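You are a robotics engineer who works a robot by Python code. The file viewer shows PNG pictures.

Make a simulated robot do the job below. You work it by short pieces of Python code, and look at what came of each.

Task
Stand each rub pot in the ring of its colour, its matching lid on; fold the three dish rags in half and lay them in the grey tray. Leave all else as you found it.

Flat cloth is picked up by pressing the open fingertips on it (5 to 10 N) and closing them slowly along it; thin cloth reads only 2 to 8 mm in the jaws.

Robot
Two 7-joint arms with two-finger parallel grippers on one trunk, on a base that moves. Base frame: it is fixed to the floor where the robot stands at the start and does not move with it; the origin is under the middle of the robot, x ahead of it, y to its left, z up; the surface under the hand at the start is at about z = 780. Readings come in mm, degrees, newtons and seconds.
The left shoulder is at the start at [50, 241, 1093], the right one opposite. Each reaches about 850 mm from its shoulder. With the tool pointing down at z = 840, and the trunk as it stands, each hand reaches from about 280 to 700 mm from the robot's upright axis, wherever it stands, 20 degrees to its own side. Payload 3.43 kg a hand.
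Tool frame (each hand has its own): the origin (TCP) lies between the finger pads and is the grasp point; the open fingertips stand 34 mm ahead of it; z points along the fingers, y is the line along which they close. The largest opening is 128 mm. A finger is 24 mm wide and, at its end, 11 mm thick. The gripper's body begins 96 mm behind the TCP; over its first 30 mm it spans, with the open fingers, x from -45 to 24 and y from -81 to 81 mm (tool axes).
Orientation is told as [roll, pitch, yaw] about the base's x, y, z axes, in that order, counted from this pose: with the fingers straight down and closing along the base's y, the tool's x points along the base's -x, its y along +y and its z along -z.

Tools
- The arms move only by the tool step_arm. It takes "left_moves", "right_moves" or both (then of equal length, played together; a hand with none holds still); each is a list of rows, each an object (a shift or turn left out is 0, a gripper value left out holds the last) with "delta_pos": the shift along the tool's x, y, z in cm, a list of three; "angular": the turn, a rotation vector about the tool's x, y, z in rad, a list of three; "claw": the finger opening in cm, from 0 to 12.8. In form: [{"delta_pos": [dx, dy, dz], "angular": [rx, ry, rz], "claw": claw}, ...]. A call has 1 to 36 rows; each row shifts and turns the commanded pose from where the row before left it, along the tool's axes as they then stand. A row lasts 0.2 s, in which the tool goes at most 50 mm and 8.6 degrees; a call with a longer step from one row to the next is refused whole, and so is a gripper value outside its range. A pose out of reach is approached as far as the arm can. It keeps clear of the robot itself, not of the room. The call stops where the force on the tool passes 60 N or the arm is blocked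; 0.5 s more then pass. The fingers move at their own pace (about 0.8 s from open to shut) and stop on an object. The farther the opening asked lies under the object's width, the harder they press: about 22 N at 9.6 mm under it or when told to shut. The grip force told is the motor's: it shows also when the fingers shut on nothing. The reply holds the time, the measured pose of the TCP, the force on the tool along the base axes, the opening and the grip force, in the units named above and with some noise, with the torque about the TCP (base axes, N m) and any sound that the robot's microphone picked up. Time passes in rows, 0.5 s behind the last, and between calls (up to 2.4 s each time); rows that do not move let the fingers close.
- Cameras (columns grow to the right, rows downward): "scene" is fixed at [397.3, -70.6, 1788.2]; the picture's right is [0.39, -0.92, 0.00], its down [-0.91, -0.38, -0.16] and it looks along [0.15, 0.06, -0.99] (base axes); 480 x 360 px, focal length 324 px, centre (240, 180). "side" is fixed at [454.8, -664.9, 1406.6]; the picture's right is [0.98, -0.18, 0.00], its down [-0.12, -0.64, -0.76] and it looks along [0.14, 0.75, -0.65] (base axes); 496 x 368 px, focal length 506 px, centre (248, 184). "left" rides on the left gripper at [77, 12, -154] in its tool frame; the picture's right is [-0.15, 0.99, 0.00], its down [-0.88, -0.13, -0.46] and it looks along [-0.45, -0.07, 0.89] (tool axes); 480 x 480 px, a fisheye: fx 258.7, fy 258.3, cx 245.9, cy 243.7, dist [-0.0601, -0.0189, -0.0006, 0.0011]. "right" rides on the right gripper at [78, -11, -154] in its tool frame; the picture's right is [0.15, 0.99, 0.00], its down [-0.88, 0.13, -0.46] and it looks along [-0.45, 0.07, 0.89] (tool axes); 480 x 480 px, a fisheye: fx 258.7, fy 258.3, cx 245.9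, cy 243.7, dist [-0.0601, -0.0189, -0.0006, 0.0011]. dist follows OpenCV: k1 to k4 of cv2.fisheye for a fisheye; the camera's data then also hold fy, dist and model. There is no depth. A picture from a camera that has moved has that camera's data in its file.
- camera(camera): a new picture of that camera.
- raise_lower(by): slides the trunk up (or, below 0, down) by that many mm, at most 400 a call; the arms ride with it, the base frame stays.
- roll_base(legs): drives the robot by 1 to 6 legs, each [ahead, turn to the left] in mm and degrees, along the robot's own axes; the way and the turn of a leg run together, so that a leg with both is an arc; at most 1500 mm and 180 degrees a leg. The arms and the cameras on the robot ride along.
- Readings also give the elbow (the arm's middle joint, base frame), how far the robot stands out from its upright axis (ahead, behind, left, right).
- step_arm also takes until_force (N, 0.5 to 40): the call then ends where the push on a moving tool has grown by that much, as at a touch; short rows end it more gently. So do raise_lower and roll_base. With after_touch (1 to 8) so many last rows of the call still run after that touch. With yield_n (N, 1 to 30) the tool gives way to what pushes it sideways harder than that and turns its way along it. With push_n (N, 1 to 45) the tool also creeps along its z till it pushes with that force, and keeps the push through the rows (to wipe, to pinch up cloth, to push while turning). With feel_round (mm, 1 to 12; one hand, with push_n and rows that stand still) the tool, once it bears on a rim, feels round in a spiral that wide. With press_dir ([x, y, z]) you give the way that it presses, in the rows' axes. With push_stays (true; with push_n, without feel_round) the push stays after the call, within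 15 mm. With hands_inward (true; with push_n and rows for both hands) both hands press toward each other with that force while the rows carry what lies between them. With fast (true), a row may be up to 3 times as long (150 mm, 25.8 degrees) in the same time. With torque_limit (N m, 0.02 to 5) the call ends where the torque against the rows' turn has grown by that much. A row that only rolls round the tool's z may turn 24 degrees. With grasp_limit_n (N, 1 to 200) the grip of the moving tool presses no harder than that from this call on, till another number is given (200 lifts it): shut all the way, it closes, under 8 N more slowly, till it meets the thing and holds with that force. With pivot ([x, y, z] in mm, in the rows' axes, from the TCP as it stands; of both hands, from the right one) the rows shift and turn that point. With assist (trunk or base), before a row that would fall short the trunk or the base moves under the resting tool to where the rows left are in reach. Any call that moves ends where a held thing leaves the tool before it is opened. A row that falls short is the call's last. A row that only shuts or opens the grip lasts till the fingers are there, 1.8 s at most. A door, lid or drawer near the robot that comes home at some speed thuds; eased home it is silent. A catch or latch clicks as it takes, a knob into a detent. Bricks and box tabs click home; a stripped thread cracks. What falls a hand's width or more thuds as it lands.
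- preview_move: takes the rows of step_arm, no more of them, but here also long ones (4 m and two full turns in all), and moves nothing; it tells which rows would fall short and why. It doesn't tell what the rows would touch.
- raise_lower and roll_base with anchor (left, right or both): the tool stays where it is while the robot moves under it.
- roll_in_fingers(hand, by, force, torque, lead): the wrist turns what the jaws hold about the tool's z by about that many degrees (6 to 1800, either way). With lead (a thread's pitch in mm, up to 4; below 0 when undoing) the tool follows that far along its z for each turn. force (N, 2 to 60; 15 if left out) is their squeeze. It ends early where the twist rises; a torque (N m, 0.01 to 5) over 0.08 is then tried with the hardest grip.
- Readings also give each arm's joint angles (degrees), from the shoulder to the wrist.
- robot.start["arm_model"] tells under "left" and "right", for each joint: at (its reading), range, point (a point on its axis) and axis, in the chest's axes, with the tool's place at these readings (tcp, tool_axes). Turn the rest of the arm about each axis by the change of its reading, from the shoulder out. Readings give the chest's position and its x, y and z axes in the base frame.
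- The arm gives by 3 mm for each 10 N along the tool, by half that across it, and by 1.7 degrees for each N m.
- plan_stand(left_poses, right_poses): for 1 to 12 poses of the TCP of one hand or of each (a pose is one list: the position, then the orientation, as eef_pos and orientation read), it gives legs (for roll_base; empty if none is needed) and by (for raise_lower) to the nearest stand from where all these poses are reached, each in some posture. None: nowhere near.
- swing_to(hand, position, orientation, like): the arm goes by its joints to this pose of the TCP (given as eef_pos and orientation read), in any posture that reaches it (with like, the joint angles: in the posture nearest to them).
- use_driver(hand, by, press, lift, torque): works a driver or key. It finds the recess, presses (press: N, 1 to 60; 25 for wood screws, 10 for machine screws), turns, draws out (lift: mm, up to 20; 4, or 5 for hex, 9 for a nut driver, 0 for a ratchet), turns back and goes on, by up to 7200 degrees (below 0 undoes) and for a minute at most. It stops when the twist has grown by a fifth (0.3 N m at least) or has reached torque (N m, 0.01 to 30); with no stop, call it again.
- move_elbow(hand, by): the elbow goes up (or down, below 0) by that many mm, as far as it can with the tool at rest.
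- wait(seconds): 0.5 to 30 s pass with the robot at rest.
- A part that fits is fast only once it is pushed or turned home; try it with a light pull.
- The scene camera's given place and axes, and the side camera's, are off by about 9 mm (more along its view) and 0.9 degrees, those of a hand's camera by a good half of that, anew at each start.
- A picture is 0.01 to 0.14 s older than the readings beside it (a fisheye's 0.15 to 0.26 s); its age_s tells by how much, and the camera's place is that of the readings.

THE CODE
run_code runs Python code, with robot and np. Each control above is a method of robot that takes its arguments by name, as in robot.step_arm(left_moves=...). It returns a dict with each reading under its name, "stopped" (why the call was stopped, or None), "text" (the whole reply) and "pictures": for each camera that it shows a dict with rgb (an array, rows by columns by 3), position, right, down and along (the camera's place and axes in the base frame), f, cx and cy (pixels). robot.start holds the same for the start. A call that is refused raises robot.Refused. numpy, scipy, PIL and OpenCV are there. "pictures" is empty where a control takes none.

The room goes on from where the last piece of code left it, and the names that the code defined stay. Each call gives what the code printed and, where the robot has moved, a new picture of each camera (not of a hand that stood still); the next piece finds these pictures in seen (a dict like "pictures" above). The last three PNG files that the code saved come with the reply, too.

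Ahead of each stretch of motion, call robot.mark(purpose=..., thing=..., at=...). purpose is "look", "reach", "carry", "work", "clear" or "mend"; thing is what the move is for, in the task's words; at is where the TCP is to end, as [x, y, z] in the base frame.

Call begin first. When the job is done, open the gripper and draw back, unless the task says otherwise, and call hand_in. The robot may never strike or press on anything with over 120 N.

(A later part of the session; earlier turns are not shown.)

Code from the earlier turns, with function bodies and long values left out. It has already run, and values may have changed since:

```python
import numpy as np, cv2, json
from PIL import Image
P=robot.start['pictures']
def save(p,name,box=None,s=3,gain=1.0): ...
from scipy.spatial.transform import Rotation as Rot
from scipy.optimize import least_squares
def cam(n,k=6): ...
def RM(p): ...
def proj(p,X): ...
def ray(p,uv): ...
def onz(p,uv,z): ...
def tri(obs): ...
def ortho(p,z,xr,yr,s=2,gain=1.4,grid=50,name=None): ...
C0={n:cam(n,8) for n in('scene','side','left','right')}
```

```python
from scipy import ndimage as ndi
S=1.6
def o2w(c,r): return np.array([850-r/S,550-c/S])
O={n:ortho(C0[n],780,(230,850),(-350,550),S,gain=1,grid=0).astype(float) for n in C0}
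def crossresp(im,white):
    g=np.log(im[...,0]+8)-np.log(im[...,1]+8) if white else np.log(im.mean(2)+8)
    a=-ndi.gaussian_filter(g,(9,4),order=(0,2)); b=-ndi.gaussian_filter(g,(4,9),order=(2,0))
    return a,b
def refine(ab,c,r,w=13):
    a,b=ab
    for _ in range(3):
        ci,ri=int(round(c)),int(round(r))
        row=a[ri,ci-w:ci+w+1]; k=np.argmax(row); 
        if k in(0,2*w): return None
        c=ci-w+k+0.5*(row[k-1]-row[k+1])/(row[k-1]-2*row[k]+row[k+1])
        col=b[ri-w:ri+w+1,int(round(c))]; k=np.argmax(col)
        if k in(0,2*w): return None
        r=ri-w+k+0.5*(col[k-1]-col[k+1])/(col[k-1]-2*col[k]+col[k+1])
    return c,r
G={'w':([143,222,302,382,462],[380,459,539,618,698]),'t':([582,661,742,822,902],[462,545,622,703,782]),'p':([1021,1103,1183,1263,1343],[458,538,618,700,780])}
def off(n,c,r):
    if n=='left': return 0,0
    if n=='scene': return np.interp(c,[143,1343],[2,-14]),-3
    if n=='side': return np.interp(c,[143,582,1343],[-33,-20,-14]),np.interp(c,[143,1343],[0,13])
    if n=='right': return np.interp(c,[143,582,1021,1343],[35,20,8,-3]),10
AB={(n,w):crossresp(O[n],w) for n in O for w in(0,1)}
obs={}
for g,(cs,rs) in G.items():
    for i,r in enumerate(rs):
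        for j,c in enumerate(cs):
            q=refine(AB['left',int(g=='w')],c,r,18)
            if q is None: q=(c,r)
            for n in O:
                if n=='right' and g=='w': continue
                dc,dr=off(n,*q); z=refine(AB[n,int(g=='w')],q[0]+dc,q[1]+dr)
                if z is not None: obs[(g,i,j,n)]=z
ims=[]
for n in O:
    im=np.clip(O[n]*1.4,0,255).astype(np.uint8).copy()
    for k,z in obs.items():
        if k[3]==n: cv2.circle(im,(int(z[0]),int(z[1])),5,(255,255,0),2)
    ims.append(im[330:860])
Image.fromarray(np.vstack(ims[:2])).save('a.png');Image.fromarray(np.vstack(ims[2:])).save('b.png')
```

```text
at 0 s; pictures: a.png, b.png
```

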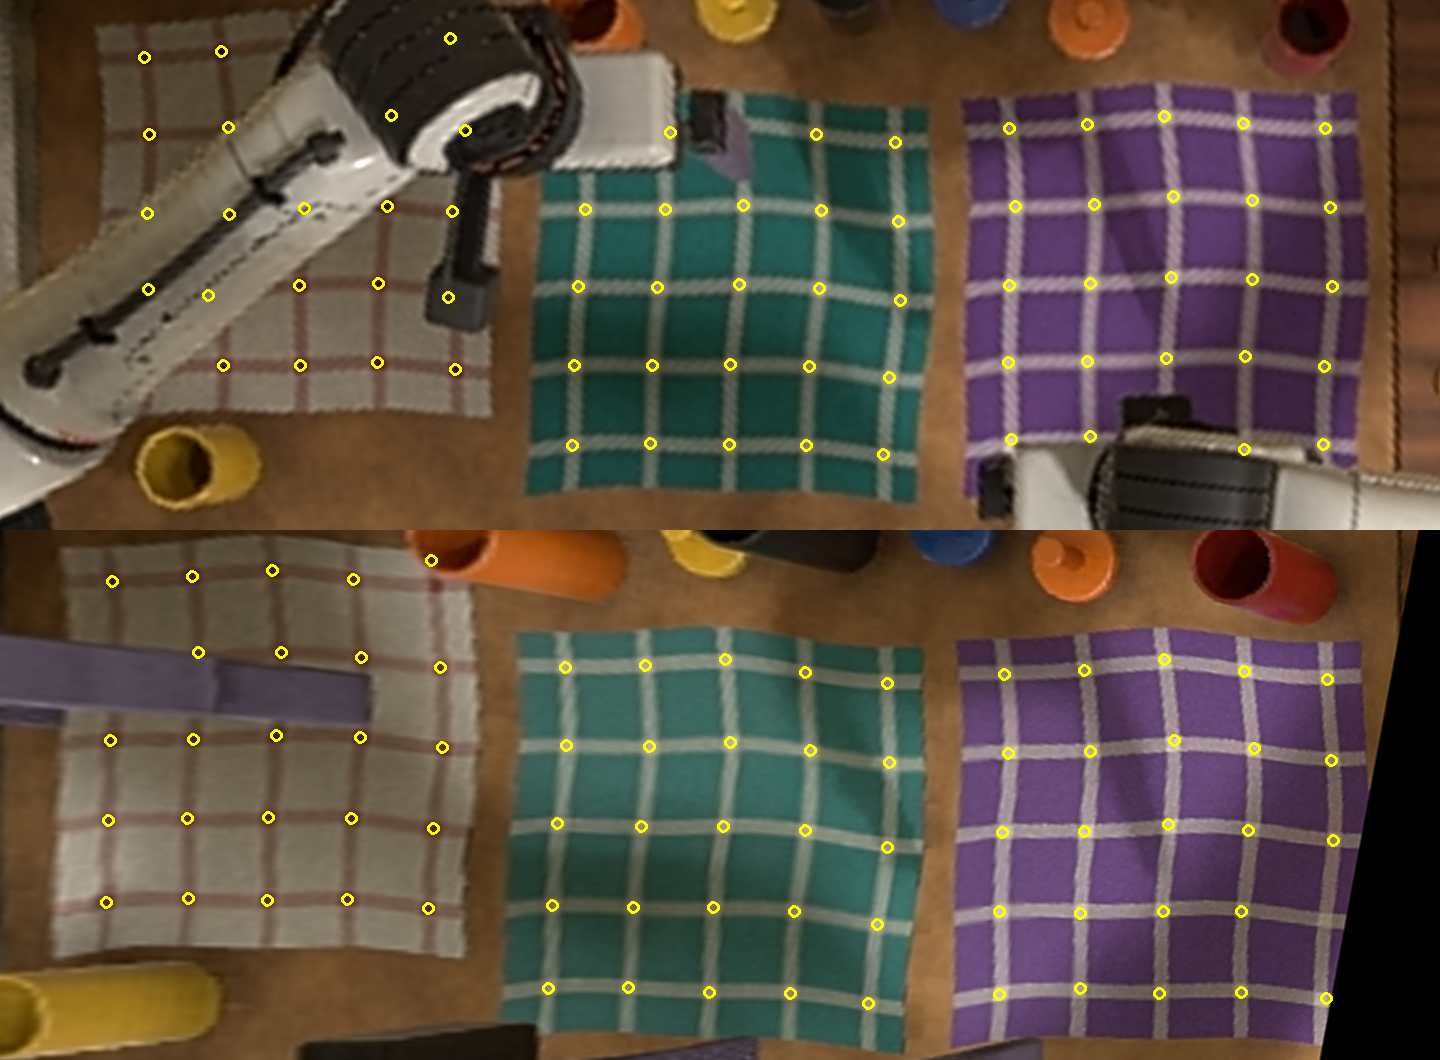

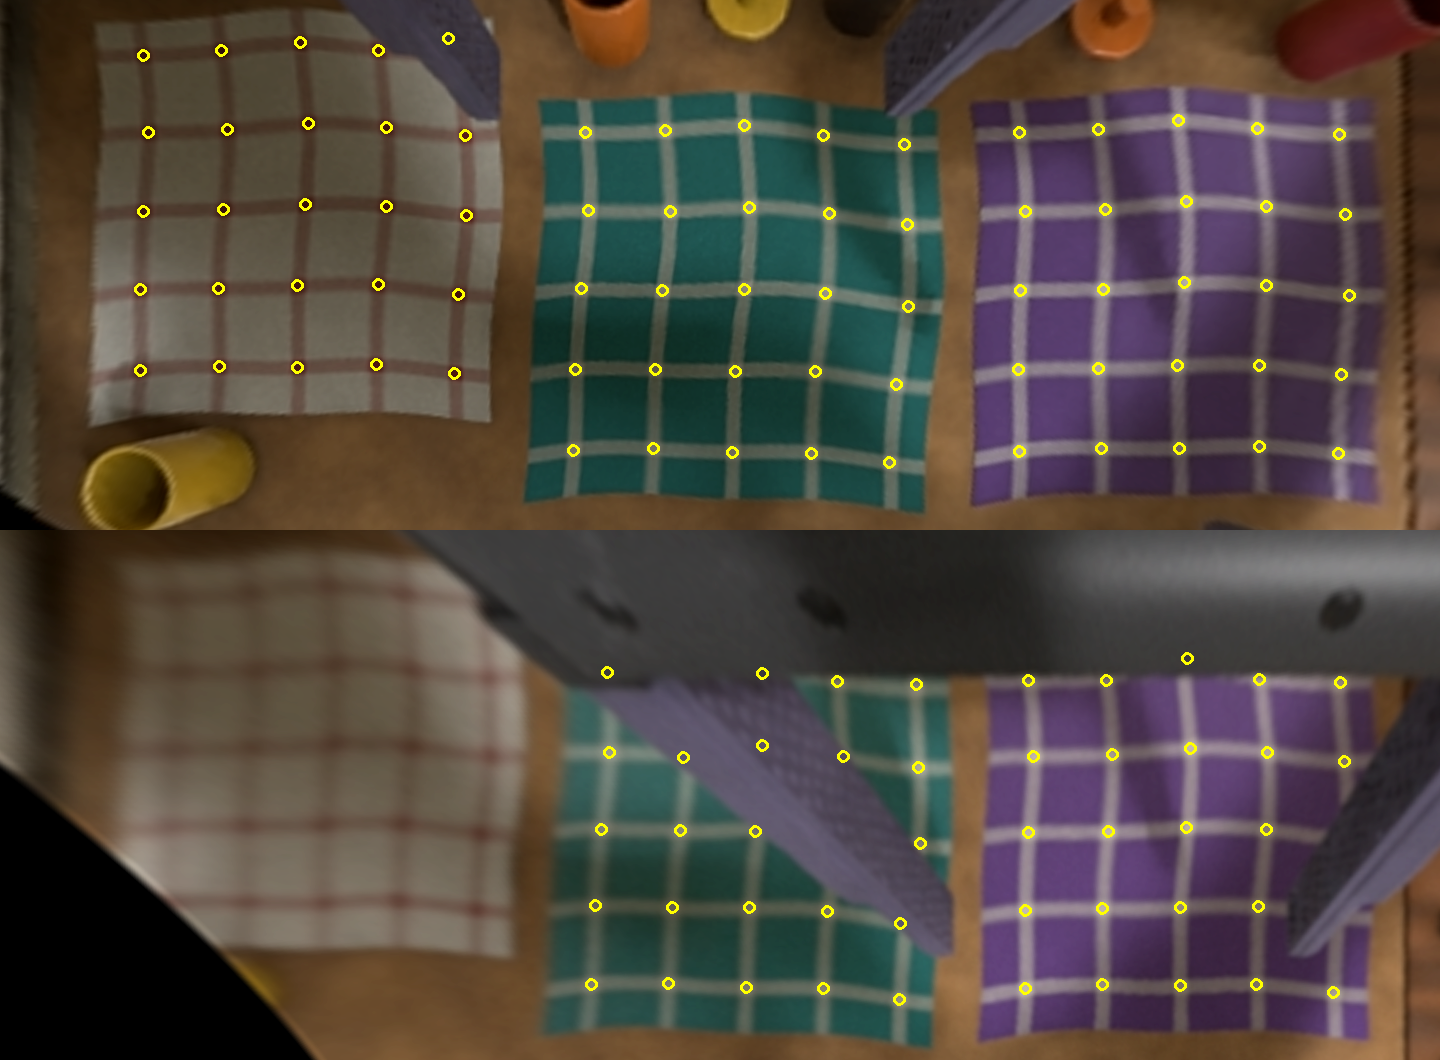

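```python
R0=np.diag([-1.,1,-1])
def Rof(o): return Rot.from_euler('xyz',o,degrees=True).as_matrix()@R0
def pose(r,h): return np.array(r[h+'_eef_pos'],float),Rof(r[h+'_orientation'])
def tips(pos,R,gap):
    L=[]
    for sy in(-1,1):
        for (x,y) in((-12,0),(12,0),(12,11),(-12,11)): L.append([x,sy*(gap/2+y),34])
    return pos+np.array(L)@R.T
def zoom(p,box,s,pts=None,gain=1.5,lines=None,tick=10):
    im=np.clip(p['rgb'][box[1]:box[3],box[0]:box[2]].astype(float)*gain,0,255).astype(np.uint8)
    im=cv2.resize(im,None,fx=s,fy=s,interpolation=cv2.INTER_CUBIC)
    f=lambda u:(int(round((u[0]-box[0]+.5)*s-.5)),int(round((u[1]-box[1]+.5)*s-.5)))
    if pts is not None:
        for u in proj(p,pts): cv2.circle(im,f(u),2,(255,255,0),-1)
    if lines is not None:
        for l in lines: cv2.polylines(im,[np.array([f(u) for u in proj(p,l)],np.int32)],False,(0,255,255),1)
    if tick:
        for u in range(-(-box[0]//tick)*tick,box[2],tick):
            x=f((u,0))[0]; cv2.line(im,(x,0),(x,6),(255,255,255)); cv2.putText(im,str(u),(x+2,16),0,.4,(255,255,255))
        for v in range(-(-box[1]//tick)*tick,box[3],tick):
            y=f((0,v))[1]; cv2.line(im,(0,y),(6,y),(255,255,255)); cv2.putText(im,str(v),(8,y+4),0,.4,(255,255,255))
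    return im
def put(name,im): Image.fromarray(im).save(name)
TL=tips(*pose(robot.start,'left'),127.8);TR=tips(*pose(robot.start,'right'),127.8)
put('a.png',np.vstack([np.hstack([zoom(C0['left'],(135,215,195,275),10,TL,2),zoom(C0['left'],(310,190,370,250),10,TL,2)]),np.hstack([zoom(C0['right'],(125,185,185,245),10,TR),zoom(C0['right'],(295,205,355,265),10,TR)])]))
put('b.png',np.hstack([zoom(C0['side'],(170,40,230,140),10,TL),zoom(C0['side'],(60,180,130,280),10,TR)]))
print(proj(C0['left'],TL).round(1),proj(C0['right'],TR).round(1),proj(C0['side'],TL).round(1),proj(C0['side'],TR).round(1))
```

```text
[[173.7 246.4]
 [166.3 220.7]
 [154.4 222.8]
 [162.2 248.1]
 [325.  226.4]
 [324.1 198.8]
 [336.9 197.5]
 [337.3 224.8]] [[167.8 226.5]
 [168.7 198.9]
 [155.9 197.6]
 [155.4 224.9]
 [319.  246.6]
 [326.4 220.9]
 [338.2 223. ]
 [330.5 248.2]] [[210.7 114.6]
 [196.6 116. ]
 [197.3 119.6]
 [211.6 118.1]
 [201.9  78.6]
 [189.2  79.8]
 [188.6  77. ]
 [201.2  75.9]] [[105.7 264.9]
 [ 86.5 267.5]
 [ 86.  274.2]
 [105.5 271.5]
 [108.2 199.2]
 [ 91.5 201.2]
 [ 91.9 196.3]
 [108.4 194.4]]
at 0 s; pictures: a.png, b.png
```

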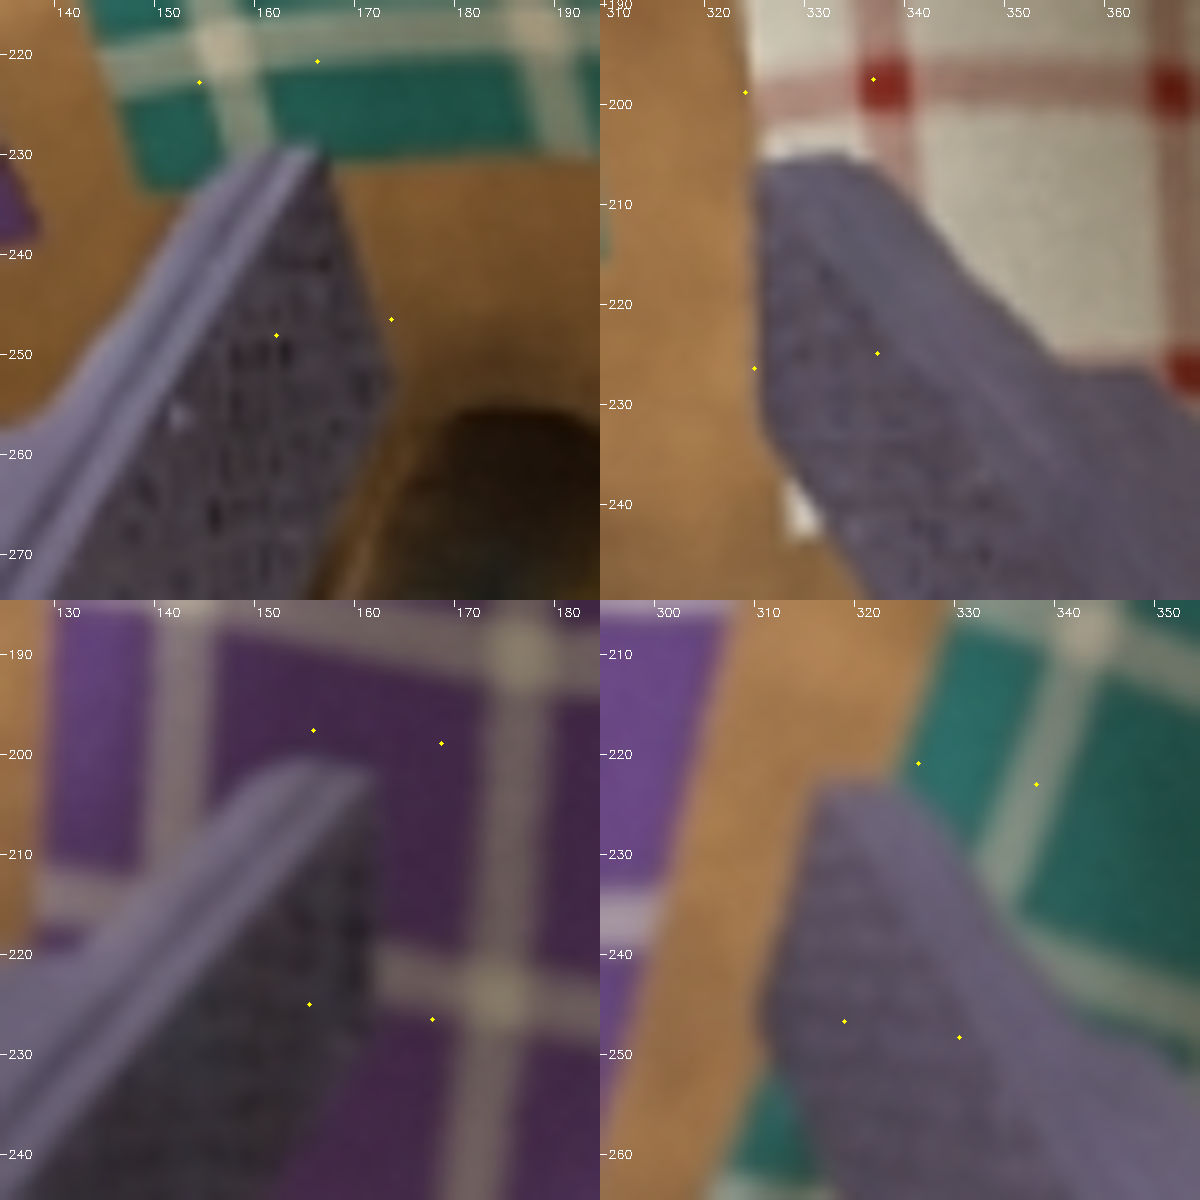

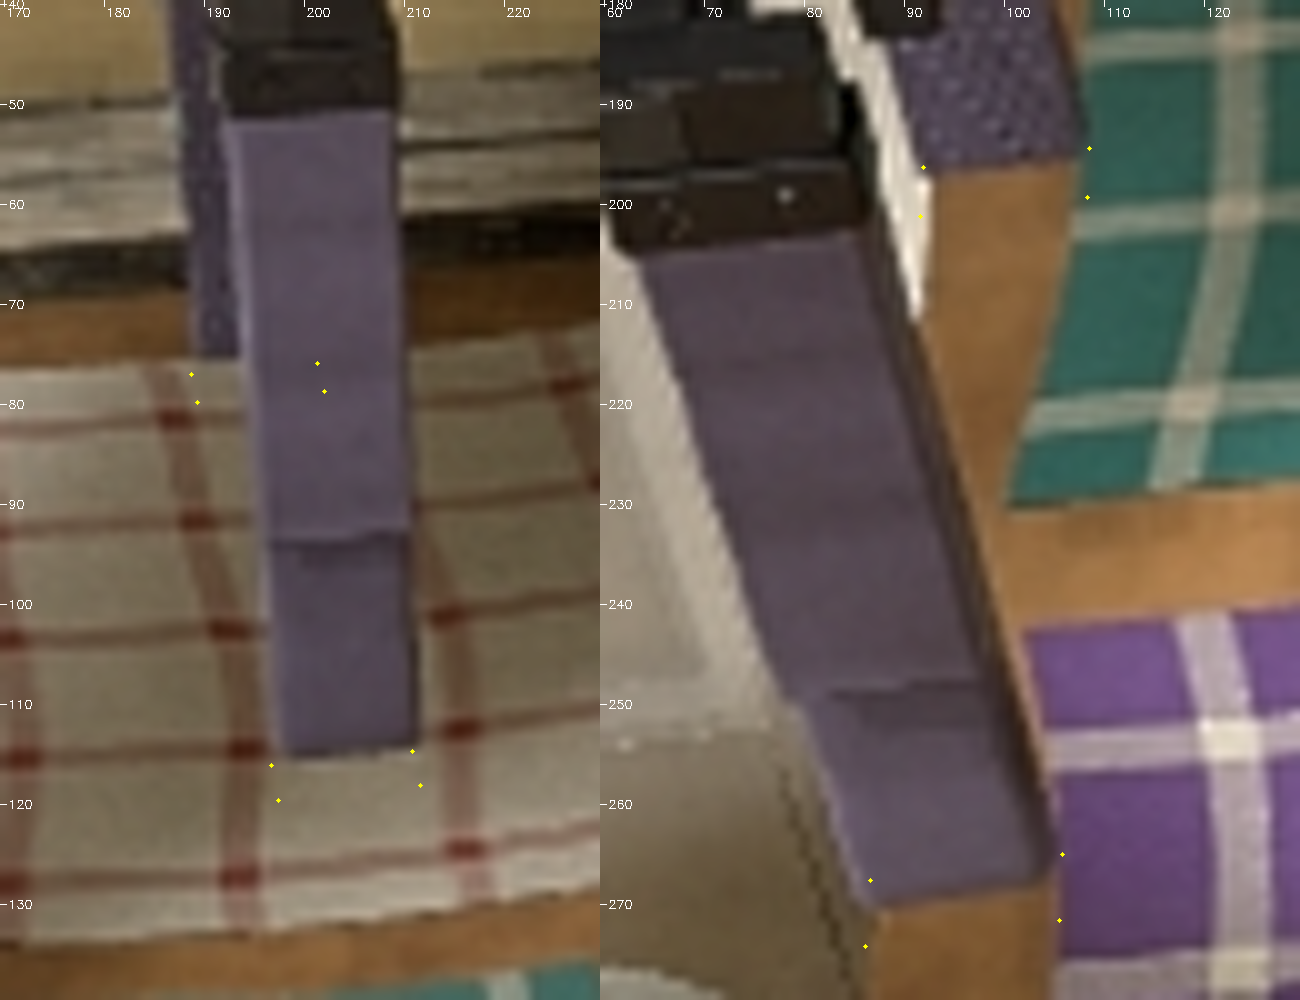

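```python
bad=set()
for (g,i,j,n) in list(obs):
    if n=='scene' and ((g=='w' and (i,j) not in[(0,0),(0,1),(1,0),(1,1),(3,2),(3,3),(4,2),(4,3),(4,4)]) or (g=='t' and i==0 and j<3) or (g=='p' and i==4)): bad.add((g,i,j,n))
    if n=='side' and ((g=='w' and ((i,j)==(0,4) or (i==1 and j<4))) or (g=='p' and j==4 and i>2)): bad.add((g,i,j,n))
    if n=='left' and g=='w' and i==0 and j>2: bad.add((g,i,j,n))
    if n=='right' and (i==0 or (g=='t' and (i,j) in[(1,1),(1,2),(1,3),(2,2),(2,4),(3,3),(3,4)]) or (g=='p' and j==4 and i in(1,2,3))): bad.add((g,i,j,n))
OB={k:proj(C0[k[3]],np.r_[o2w(*z),780])[0] for k,z in obs.items() if k not in bad}
keys=sorted({k[:3] for k in OB}); keys=[k for k in keys if sum((k+(n,)) in OB for n in C0)>=2]
names=list(C0)
def adj(p,d):
    q=dict(p); M=RM(p); q['position']=p['position']+d[:3]@M
    M2=Rot.from_rotvec(d[3:6]).as_matrix().T@M
    q['right'],q['down'],q['along']=M2; return q
pl,Rl=pose(robot.start,'left');pr,Rr=pose(robot.start,'right')
fix=[('left',pl+Rl@[0,-63.9,34],(170.6,241),.6),('left',pl+Rl@[0,63.9,34],(325.3,219.3),.6),
('right',pr+Rr@[0,-63.9,34],(162.3,214.7),.6),('right',pr+Rr@[0,63.9,34],(313.2,234.7),.6),
('side',pl+Rl@[11.5,63.9,34],(189,75.3),.7),('side',pl+Rl@[0,-73,34],(204.6,114.8),.7),('side',pr+Rr@[0,63.9,34],(99.8,196.1),.7),('side',pr+Rr@[0,-73,34],(95.5,269),.8)]
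idx={n:[i for i,k in enumerate(keys) if k+(n,) in OB] for n in names}
uvs={n:np.array([OB[keys[i]+(n,)] for i in idx[n]]) for n in names}
def res(x):
    r=[];X=x[25:].reshape(-1,3);cs={}
    for a,n in enumerate(names):
        d=x[6*a:6*a+6];cs[n]=adj(C0[n],d)
        s=1 if n in('scene','side') else .55
        r+=[d[:3]/(np.array([5,5,8])*s),d[3:]/(np.radians(.55)*s)]
        r.append(((proj(cs[n],X[idx[n]])-uvs[n])/.25).ravel())
    for n,Xf,uv,s in fix: r.append((proj(cs[n],Xf)[0]-uv)/s)
    r.append((X[:,2]-x[24])/2.); r.append([(x[24]-783)/5])
    return np.concatenate(r)
X0=np.array([onz(C0[n],OB[k+(n,)],780)[0] for k in keys for n in [[m for m in('left','scene','side') if k+(m,) in OB][0]]])
sol=least_squares(res,np.r_[np.zeros(24),782,X0.ravel()],loss='soft_l1',x_scale='jac')
x=sol.x; print(sol.cost,len(sol.fun),x[24])
D={n:x[6*a:6*a+6].copy() for a,n in enumerate(names)}
for n in names: print(n,D[n][:3].round(1),np.degrees(D[n][3:]).round(2),np.std(proj(adj(C0[n],D[n]),x[25:].reshape(-1,3)[idx[n]])-uvs[n]))
for n,Xf,uv,s in fix: print(n,(proj(adj(C0[n],D[n]),Xf)[0]-uv).round(1))
GX=dict(zip(keys,x[25:].reshape(-1,3)))
for g in 'wtp':
    print(g); print(np.array([[GX.get((g,i,j),[0,0,np.nan])[2] for j in range(5)] for i in range(5)]).round(1))
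```

```text
73.51469209052422 548 780.7996334981619
scene [  4.    1.8 -10.1] [-0.45 -0.23  0.98] 0.12608192283727507
side [1.7 3.4 8.9] [-0.19 -0.19 -0.02] 0.2148746409962425
left [-0.3 -6.1 -1.3] [-0.11 -0.12  0.58] 0.10495050791879246
right [ 7.4 -1.3 -7.6] [-0.29 -0.06  0.12] 0.13748570611562463
left [0.6 0.4]
left [-0.4 -0.1]
right [0.4 0. ]
right [-0.9 -0.3]
side [ 0.7 -0.1]
side [-0.1 -1. ]
side [-1.1  0.2]
side [-1.3 -0.7]
w
[[781.  780.6 780.7   nan   nan]
 [780.7 780.1   nan   nan 780.9]
 [781.2 780.9 781.2 780.3 780.3]
 [780.7 780.8 781.1 780.5 780.5]
 [781.1 780.9 781.1 781.1 781. ]]
t
[[780.4 780.5 780.5 780.6 780.8]
 [780.4 780.7 780.3 780.6 780.7]
 [780.4 780.2 780.7 780.8 781.6]
 [780.6 780.4 780.9 780.6 780.7]
 [780.7 781.2 781.1 780.9 780.8]]
p
[[780.7 780.8 781.  780.8 780.5]
 [781.  781.1 779.8 779.9 781.1]
 [780.9 781.4 780.4 781.7 781. ]
 [780.8 781.1 780.  781.5 781.5]
 [781.  780.9 781.7 780.8 781.3]]
at 0 s; pictures: none, as the robot has not moved
```

```python
K={n:adj(C0[n],D[n]) for n in names}
sd=lambda X,Y:(230+(X+.5)/6-.5,100+(Y+.5)/6-.5)
sc=lambda X,Y:(190+(X+.5)/7-.5,50+(Y+.5)/7-.5)
lf=lambda X,Y:((X+.5)/3-.5,(Y+.5)/3-.5)
sc4=lambda X,Y:(50+(X+.5)/4-.5,20+(Y+.5)/4-.5)
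def T(nm,**k):
    f={'side':sd,'scene':sc,'left':lf,'side3':lf,'scene4':sc4}
    X,e=tri([(K[n.rstrip('34')],np.array(f[n](*v))) for n,v in k.items()]); print(nm,X.round(1),e); return X
pot={}
pot['orange']=T('orange',side=(145,135),scene=(48,570),left=(862,797))
pot['black']=T('black',side=(299,417),scene=(385,667),left=(542,863))
pot['blue']=T('blue',side=(590,418),scene=(492,505),left=(561,985))
pot['green']=T('green',side=(790,772),scene=(813,610))
pot['red']=T('red',side=(448,1200),scene=(968,968),left=(153,851))
pot['yellow']=T('yellow',side3=(354,226),scene4=(143,652),left=(1284,228))
T('ring red',side=(778,281),scene=(371,268));T('ring yel',side=(860,412),scene=(514,322))
knob={}
knob['yellow']=T('k y',side=(236,359),scene=(236,633),left=(688,808))
knob['blue']=T('k b',side=(370,667),scene=(542,740))
knob['green']=T('k g',side=(657,673),scene=(640,590))
knob['orange']=T('k o',side=(360,864),scene=(680,843))
knob['red']=T('k r',side=(854,1085),scene=(955,710))
knob['black']=T('k k',scene=(349,465),left=(690,946))
T('d b',side=(365,710),scene=(541,746));T('d o',side=(358,908),scene=(675,847));T('d r',side=(843,1128),scene=(946,718))
T('tray near right',side=(300,160),scene=(88,492),left=(872,850));T('tray far right',side=(797,103),scene=(237,142))
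T('tray near left',side3=(750,170),scene4=(242,247),left=(1345,770));T('tray far left',side3=(958,140),scene4=(335,62))
T('rack FL top',side=(630,225),scene=(260,318));T('rack BL top',side=(845,203),scene=(322,170))
T('shelf corner?',side3=(1205,0),scene=(1310,432))
T('low shelf corner',side=(855,458),scene=((433-190)*7,(77-50)*7))
save(C0['scene'],'a.png',None,3,1.3)
save(C0['side'],'b.png',None,3,1.3)
```

```text
orange [620.4 167.  838.5] [array([0.2, 0.3]), array([-0.3,  0.3]), array([-0. ,  0.8])]
black [635.9  13.4 837.5] [array([-0.4,  0.5]), array([-0.1,  0. ]), array([0.1, 0.8])]
blue [720.7  -3.  837.4] [array([0. , 0.5]), array([-0.3,  0.3]), array([0.2, 0.9])]
green [ 728.9 -151.   837.6] [array([ 0.4, -0.1]), array([-0.1,  0.2])]
red [ 605.7 -265.9  838.3] [array([0. , 0.4]), array([-0.2, -0. ]), array([-0.1,  0.2])]
yellow [351.3 414.2 838.6] [array([-0.1,  0. ]), array([-0. , -0.6]), array([-0.6, -0.9])]
ring red [817.8  92.6 806.4] [array([ 0., -0.]), array([-0.,  0.])]
ring yel [818.1  21.4 807.1] [array([-0.3,  0.1]), array([ 0.1, -0.1])]
k y [633.5  84.2 806.1] [array([-0.2,  0.1]), array([-0.,  0.]), array([0.1, 0.3])]
k b [639.9 -61.9 806.5] [array([-0.6,  0.2]), array([ 0.1, -0.3])]
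k g [720.4 -77.8 805.4] [array([ 0., -0.]), array([-0.,  0.])]
k o [ 618.6 -135.6  807.7] [array([-0.6,  0.1]), array([ 0.1, -0.3])]
k r [ 720.6 -228.4  807.2] [array([-0.2,  0.1]), array([ 0.1, -0.1])]
k k [726.5  66.8 804.6] [array([-0., -0.]), array([-0., -0.])]
d b [640.2 -62.2 790.1] [array([-0.,  0.]), array([ 0., -0.])]
d o [ 619.6 -135.2  790. ] [array([-0.3,  0.1]), array([ 0.1, -0.1])]
d r [ 720.8 -228.4  790.5] [array([-0.1,  0. ]), array([ 0., -0.])]
tray near right [669.8 171.3 816.3] [array([-2.3,  1.6]), array([-0.2, -1. ]), array([-0.2,  2. ])]
tray far right [847.9 169.8 821.8] [array([-1.1,  0.4]), array([ 0.4, -0.7])]
tray near left [674.6 495.  817.6] [array([ 0.6, -0.6]), array([-0. ,  0.2]), array([-0.3, -0.7])]
tray far left [847.1 486.  830.9] [array([-1. ,  0.4]), array([ 0.3, -0.8])]
rack FL top [777.7 130.8 806.9] [array([-0.8,  0.2]), array([ 0.2, -0.5])]
rack BL top [855.4 131.9 805.6] [array([-0.3,  0.1]), array([ 0.1, -0.2])]
shelf corner? [ 685.9 -224.4 1223.8] [array([ 3.6, -1.7]), array([-1.3,  1.6])]
low shelf corner [ 722.6 -314.1 1149.2] [array([ 95.6, -62.2]), array([-24.9,  48.8])]
at 0 s; pictures: a.png, b.png
```

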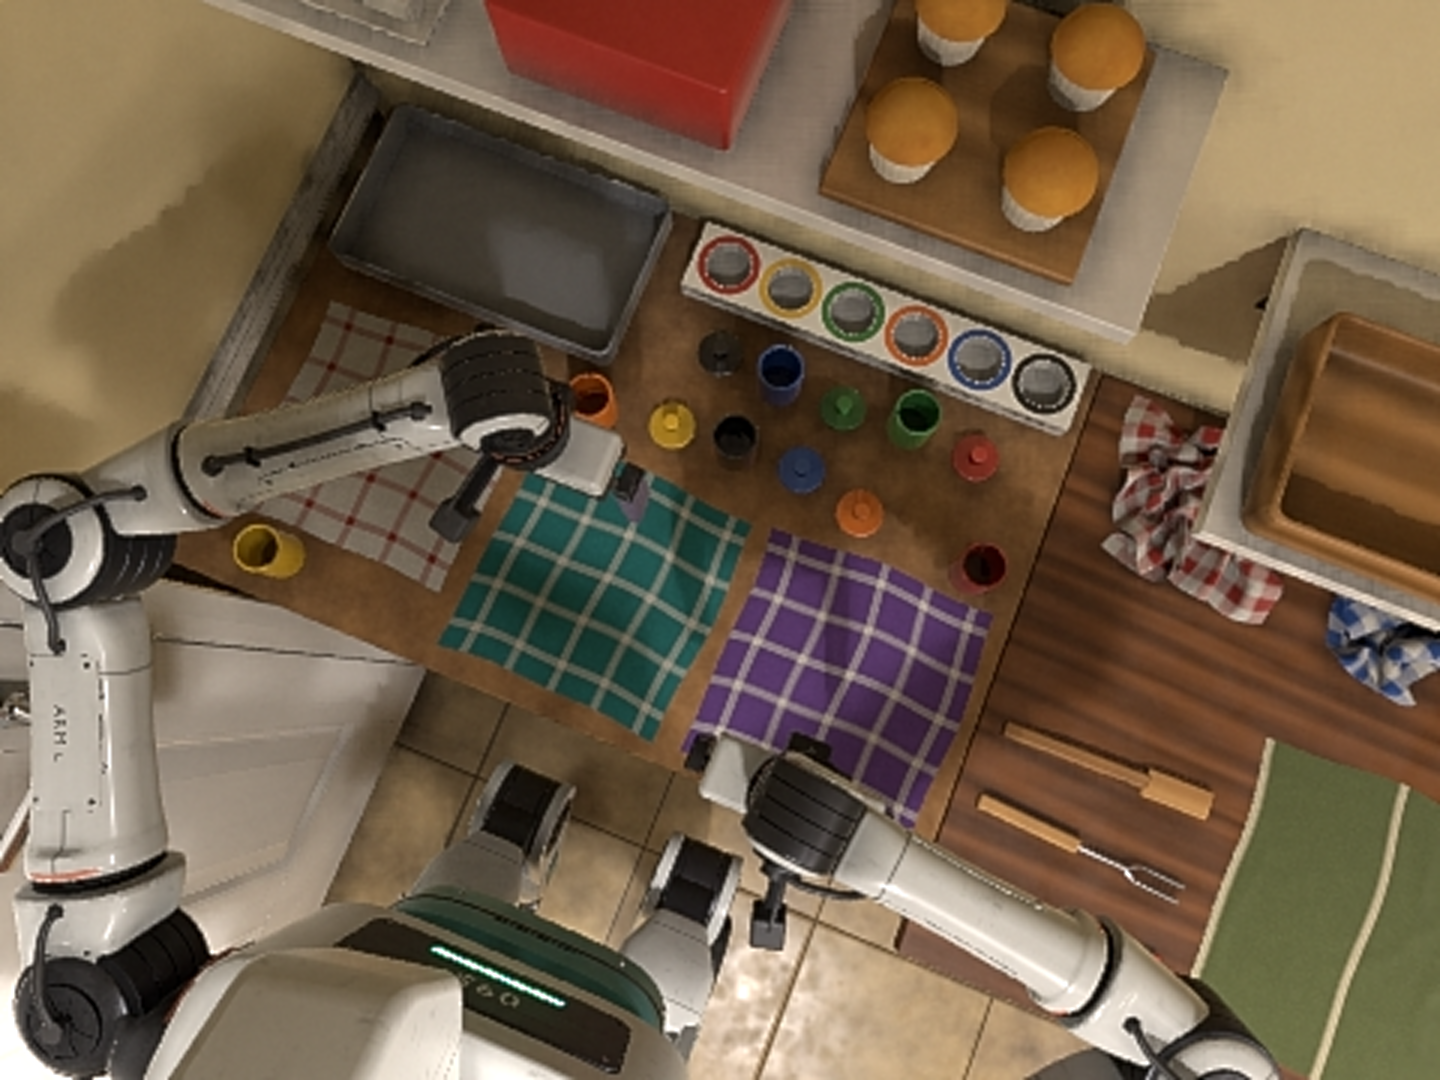

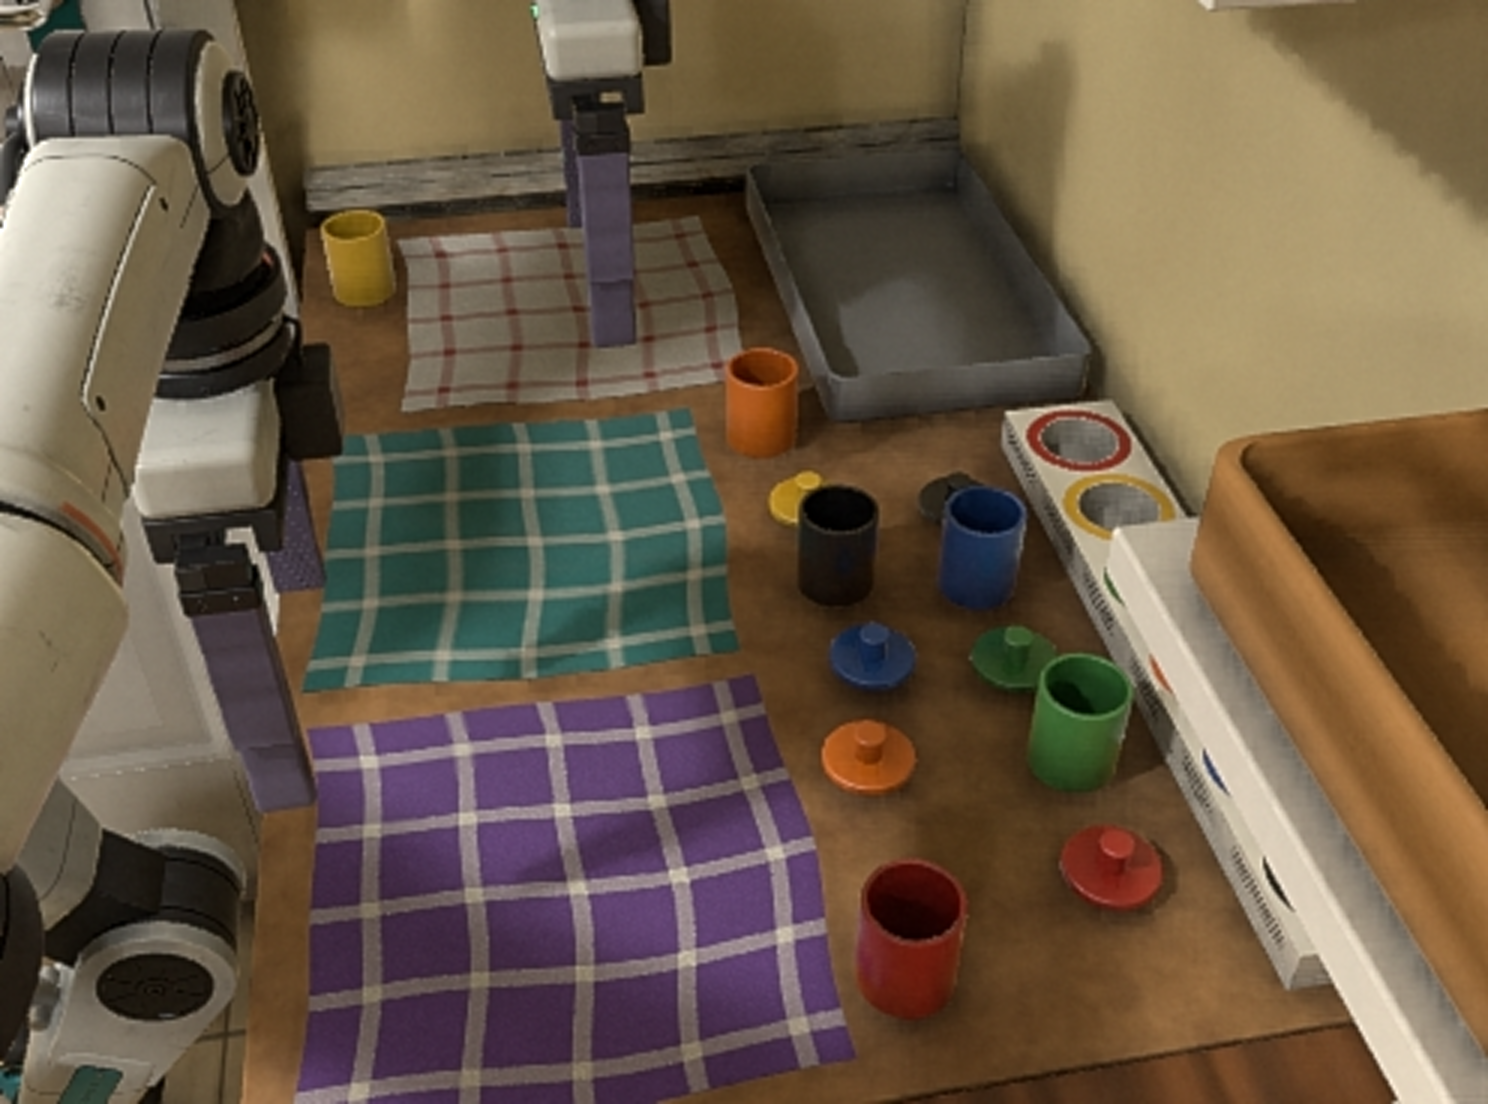

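```python
put('a.png',zoom(C0['right'],(100,0,480,240),4,gain=1.3,tick=20))
put('b.png',zoom(C0['left'],(60,0,480,130),4,gain=1.5,tick=20))
put('c.png',np.hstack([zoom(C0['side'],(0,120,130,368),4,gain=1.5,tick=20),zoom(C0['scene'],(60,112,320,360),4,gain=1.5,tick=20)]))
```

```text
at 0 s; pictures: a.png, b.png, c.png
```

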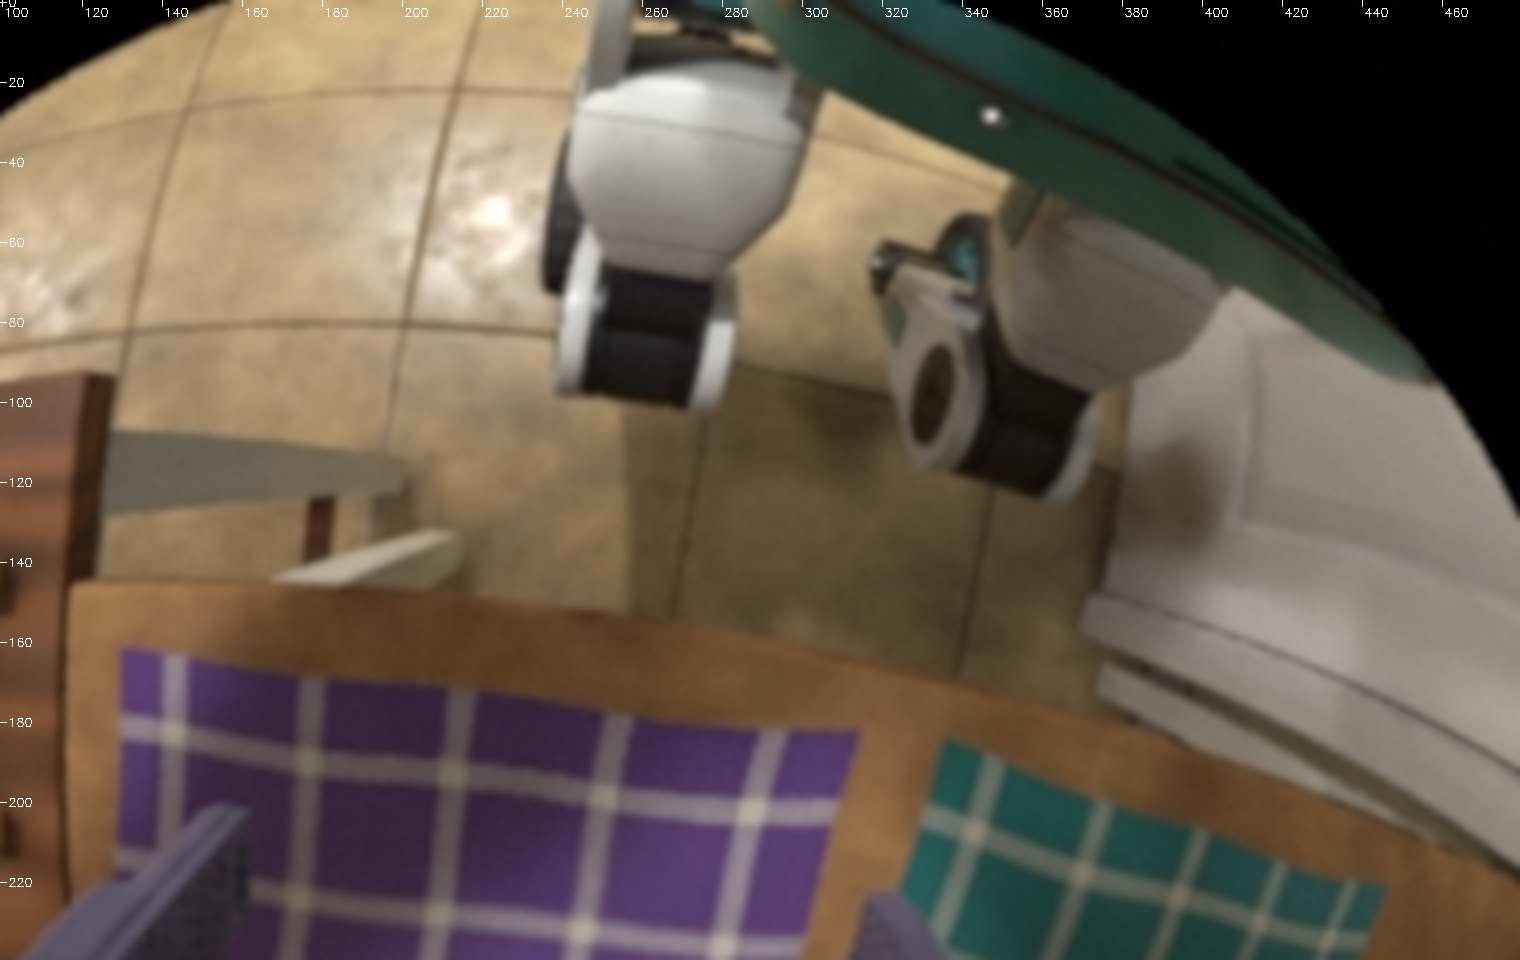

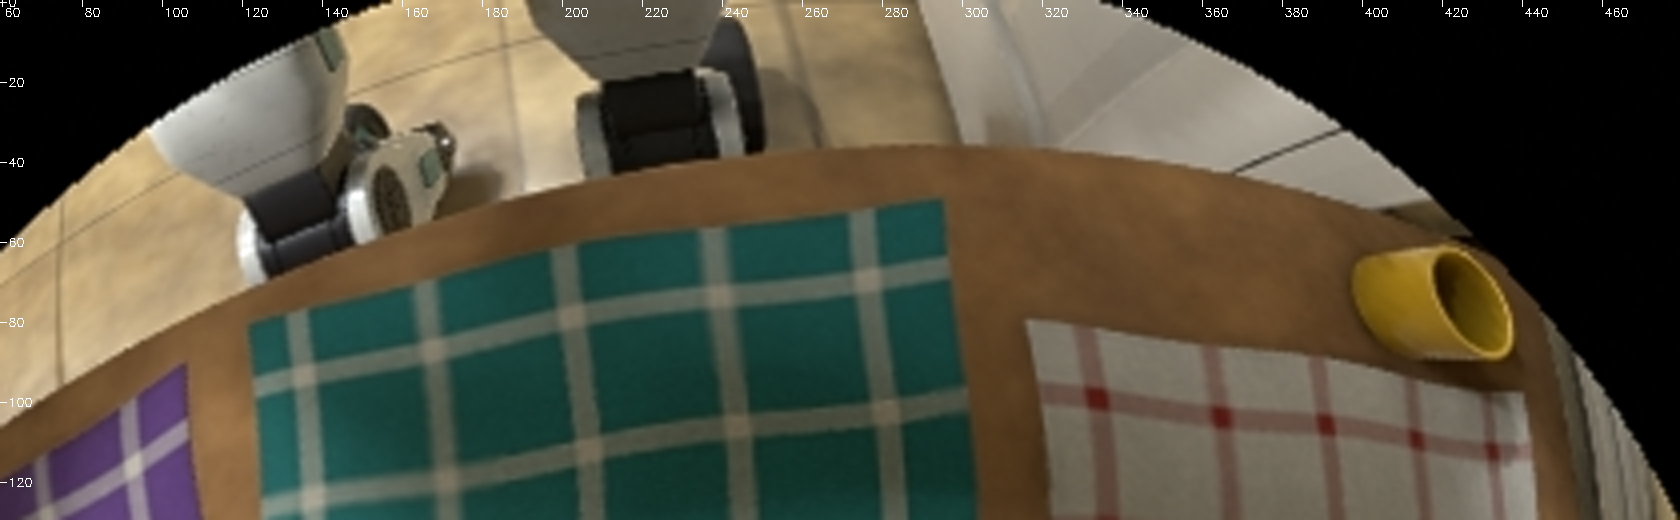

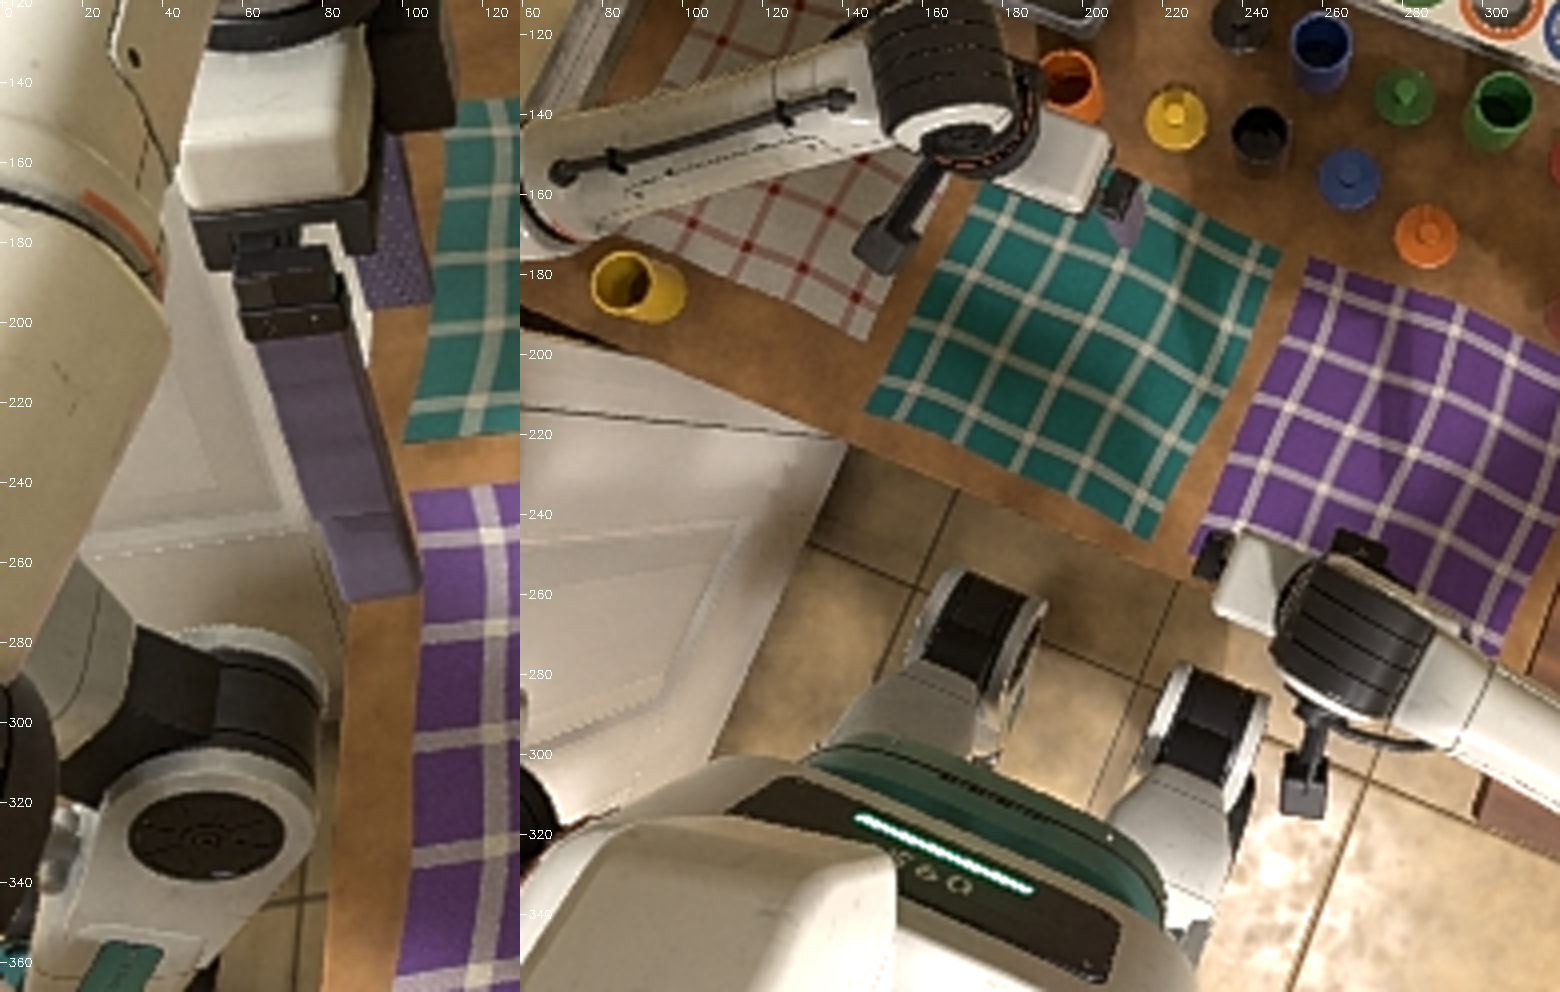

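```python
def t2(nm,**k):
    X,e=tri([(K[n],np.array(v,float)) for n,v in k.items()]); print(nm,X.round(0),e); return X
t2('L knee disc',right=(332,97),scene=(184,273))
t2('R knee front',right=(258,100),scene=(237,281))
t2('chest dot',right=(347,28),scene=(206.5,320.5))
t2('door corner',right=(373,148),scene=(141,221))
t2('low shelf',side=(372,176),scene=(400,178))
t2('low shelf b',side=(372,176),scene=(400,174))
print('table front',onz(K['scene'],[(141,221),(215,251)],780).round(),onz(K['right'],[(117,145),(300,165)],780).round())
print('wall back',onz(K['scene'],[(228,71),(370,125)],780).round())
print('left wall', onz(K['side'],[(102,73),(240,63)],780).round(),onz(K['scene'],[(75,142),(125,42)],780).round())
t2('left trim top far',side=(319,40),scene=(120,25))
print('floor door',onz(K['scene'],[(141,221),(108,300)],0).round())
for z in(1190,1210,1230): print(z,onz(K['scene'],[(378,111),(409,24),(80,0),(378,113)],z).round(),onz(K['side'],[(403,2),(450,0)],z).round())
AM=robot.start['arm_model']
def fk(h,q,chest=np.array([0,0,1093.]),Rc=np.eye(3)):
    m=AM[h];R=np.eye(3);t=np.zeros(3);pts=[]
    for i in range(7):
        p=np.array(m['point'][i]);a=np.array(m['axis'][i]);pts.append(R@p+t)
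        Ri=Rot.from_rotvec(a/np.linalg.norm(a)*np.radians(q[i]-m['at'][i])).as_matrix()
        t=R@(p-Ri@p)+t;R=R@Ri
    pts.append(R@np.array(m['tcp'])+t)
    return np.array(pts)@Rc.T+chest,Rc@R@np.array(m['tool_axes']).T
for h in('left','right'):
    p,R=fk(h,robot.start[h+'_joint angles']);print(p.round(),np.linalg.norm(p[3]-p[1]),np.linalg.norm(p[5]-p[3]),np.linalg.norm(p[7]-p[5]))
for o in([0,0,0],[0,-20,0],[0,-30,0],[0,-45,0]):
    r=robot.plan_stand(left_poses=[[818,92,860]+o,[818,21,860]+o,[818,-50,860]+o],right_poses=[[818,-121,860]+o,[818,-263,860]+o]); print(o,Rof(o)[:,2].round(2),r['text'])
```

```text
L knee disc [123.  91. 333.] [array([-0.2,  0.9]), array([-0.3,  0.7])]
R knee front [ 195. -132.  435.] [array([-0.6,  0.6]), array([-0.5,  0.4])]
chest dot [138. -77. 890.] [array([0.5, 0.8]), array([0.1, 0.4])]
door corner [233. 472. -47.] [array([ 0.6, -1. ]), array([ 0.8, -0.9])]
low shelf [ 623. -346. 1117.] [array([-1.5,  0.4]), array([ 0.4, -0.5])]
low shelf b [ 628. -343. 1115.] [array([ 2.5, -0.8]), array([-0.6,  0.9])]
table front [[303. 228. 780.]
 [305. -22. 780.]] [[ 299. -324.  780.]
 [ 302.  -76.  780.]]
wall back [[ 867.  165.  780.]
 [ 864. -336.  780.]]
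left wall [[301. 545. 780.]
 [654. 534. 780.]] [[454. 533. 780.]
 [834. 531. 780.]]
left trim top far [869. 550. 817.] [array([-0.5,  0.2]), array([ 0.2, -0.4])]
floor door [[ 231.  460.    0.]
 [-215.  450.    0.]]
1190 [[ 708. -237. 1190.]
 [ 909. -237. 1190.]
 [ 709.  414. 1190.]
 [ 705. -238. 1190.]] [[ 723. -151. 1190.]
 [ 776. -155. 1190.]]
1210 [[ 698. -231. 1210.]
 [ 892. -232. 1210.]
 [ 698.  398. 1210.]
 [ 694. -233. 1210.]] [[ 698. -200. 1210.]
 [ 746. -203. 1210.]]
1230 [[ 688. -226. 1230.]
 [ 875. -226. 1230.]
 [ 688.  382. 1230.]
 [ 684. -227. 1230.]] [[ 672. -249. 1230.]
 [ 715. -252. 1230.]]
[[  50.  177. 1093.]
 [  50.  241. 1093.]
 [ 131.  282. 1113.]
 [ 328.  361. 1163.]
 [ 398.  295. 1181.]
 [ 515.  130. 1211.]
 [ 515.  130. 1156.]
 [ 515.  129.  975.]] 310.7057434051019 300.6799274763575 236.00076270507233
[[  50. -177. 1093.]
 [  50. -241. 1093.]
 [ 117. -305. 1102.]
 [ 287. -439. 1129.]
 [ 318. -348. 1148.]
 [ 343. -147. 1178.]
 [ 342. -147. 1123.]
 [ 342. -147.  942.]] 310.6124756026391 300.7318084739936 236.00137711928528
[0, 0, 0] [ 0.  0. -1.] legs: None
by: None
[0, -20, 0] [ 0.34  0.   -0.94] legs: None
by: None
[0, -30, 0] [ 0.5   0.   -0.87] legs: [[150.0, 0.0]]
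by: 0.0
[0, -45, 0] [ 0.71  0.   -0.71] legs: [[150.0, 0.0]]
by: 0.0
at 0 s; pictures: scene, side
```

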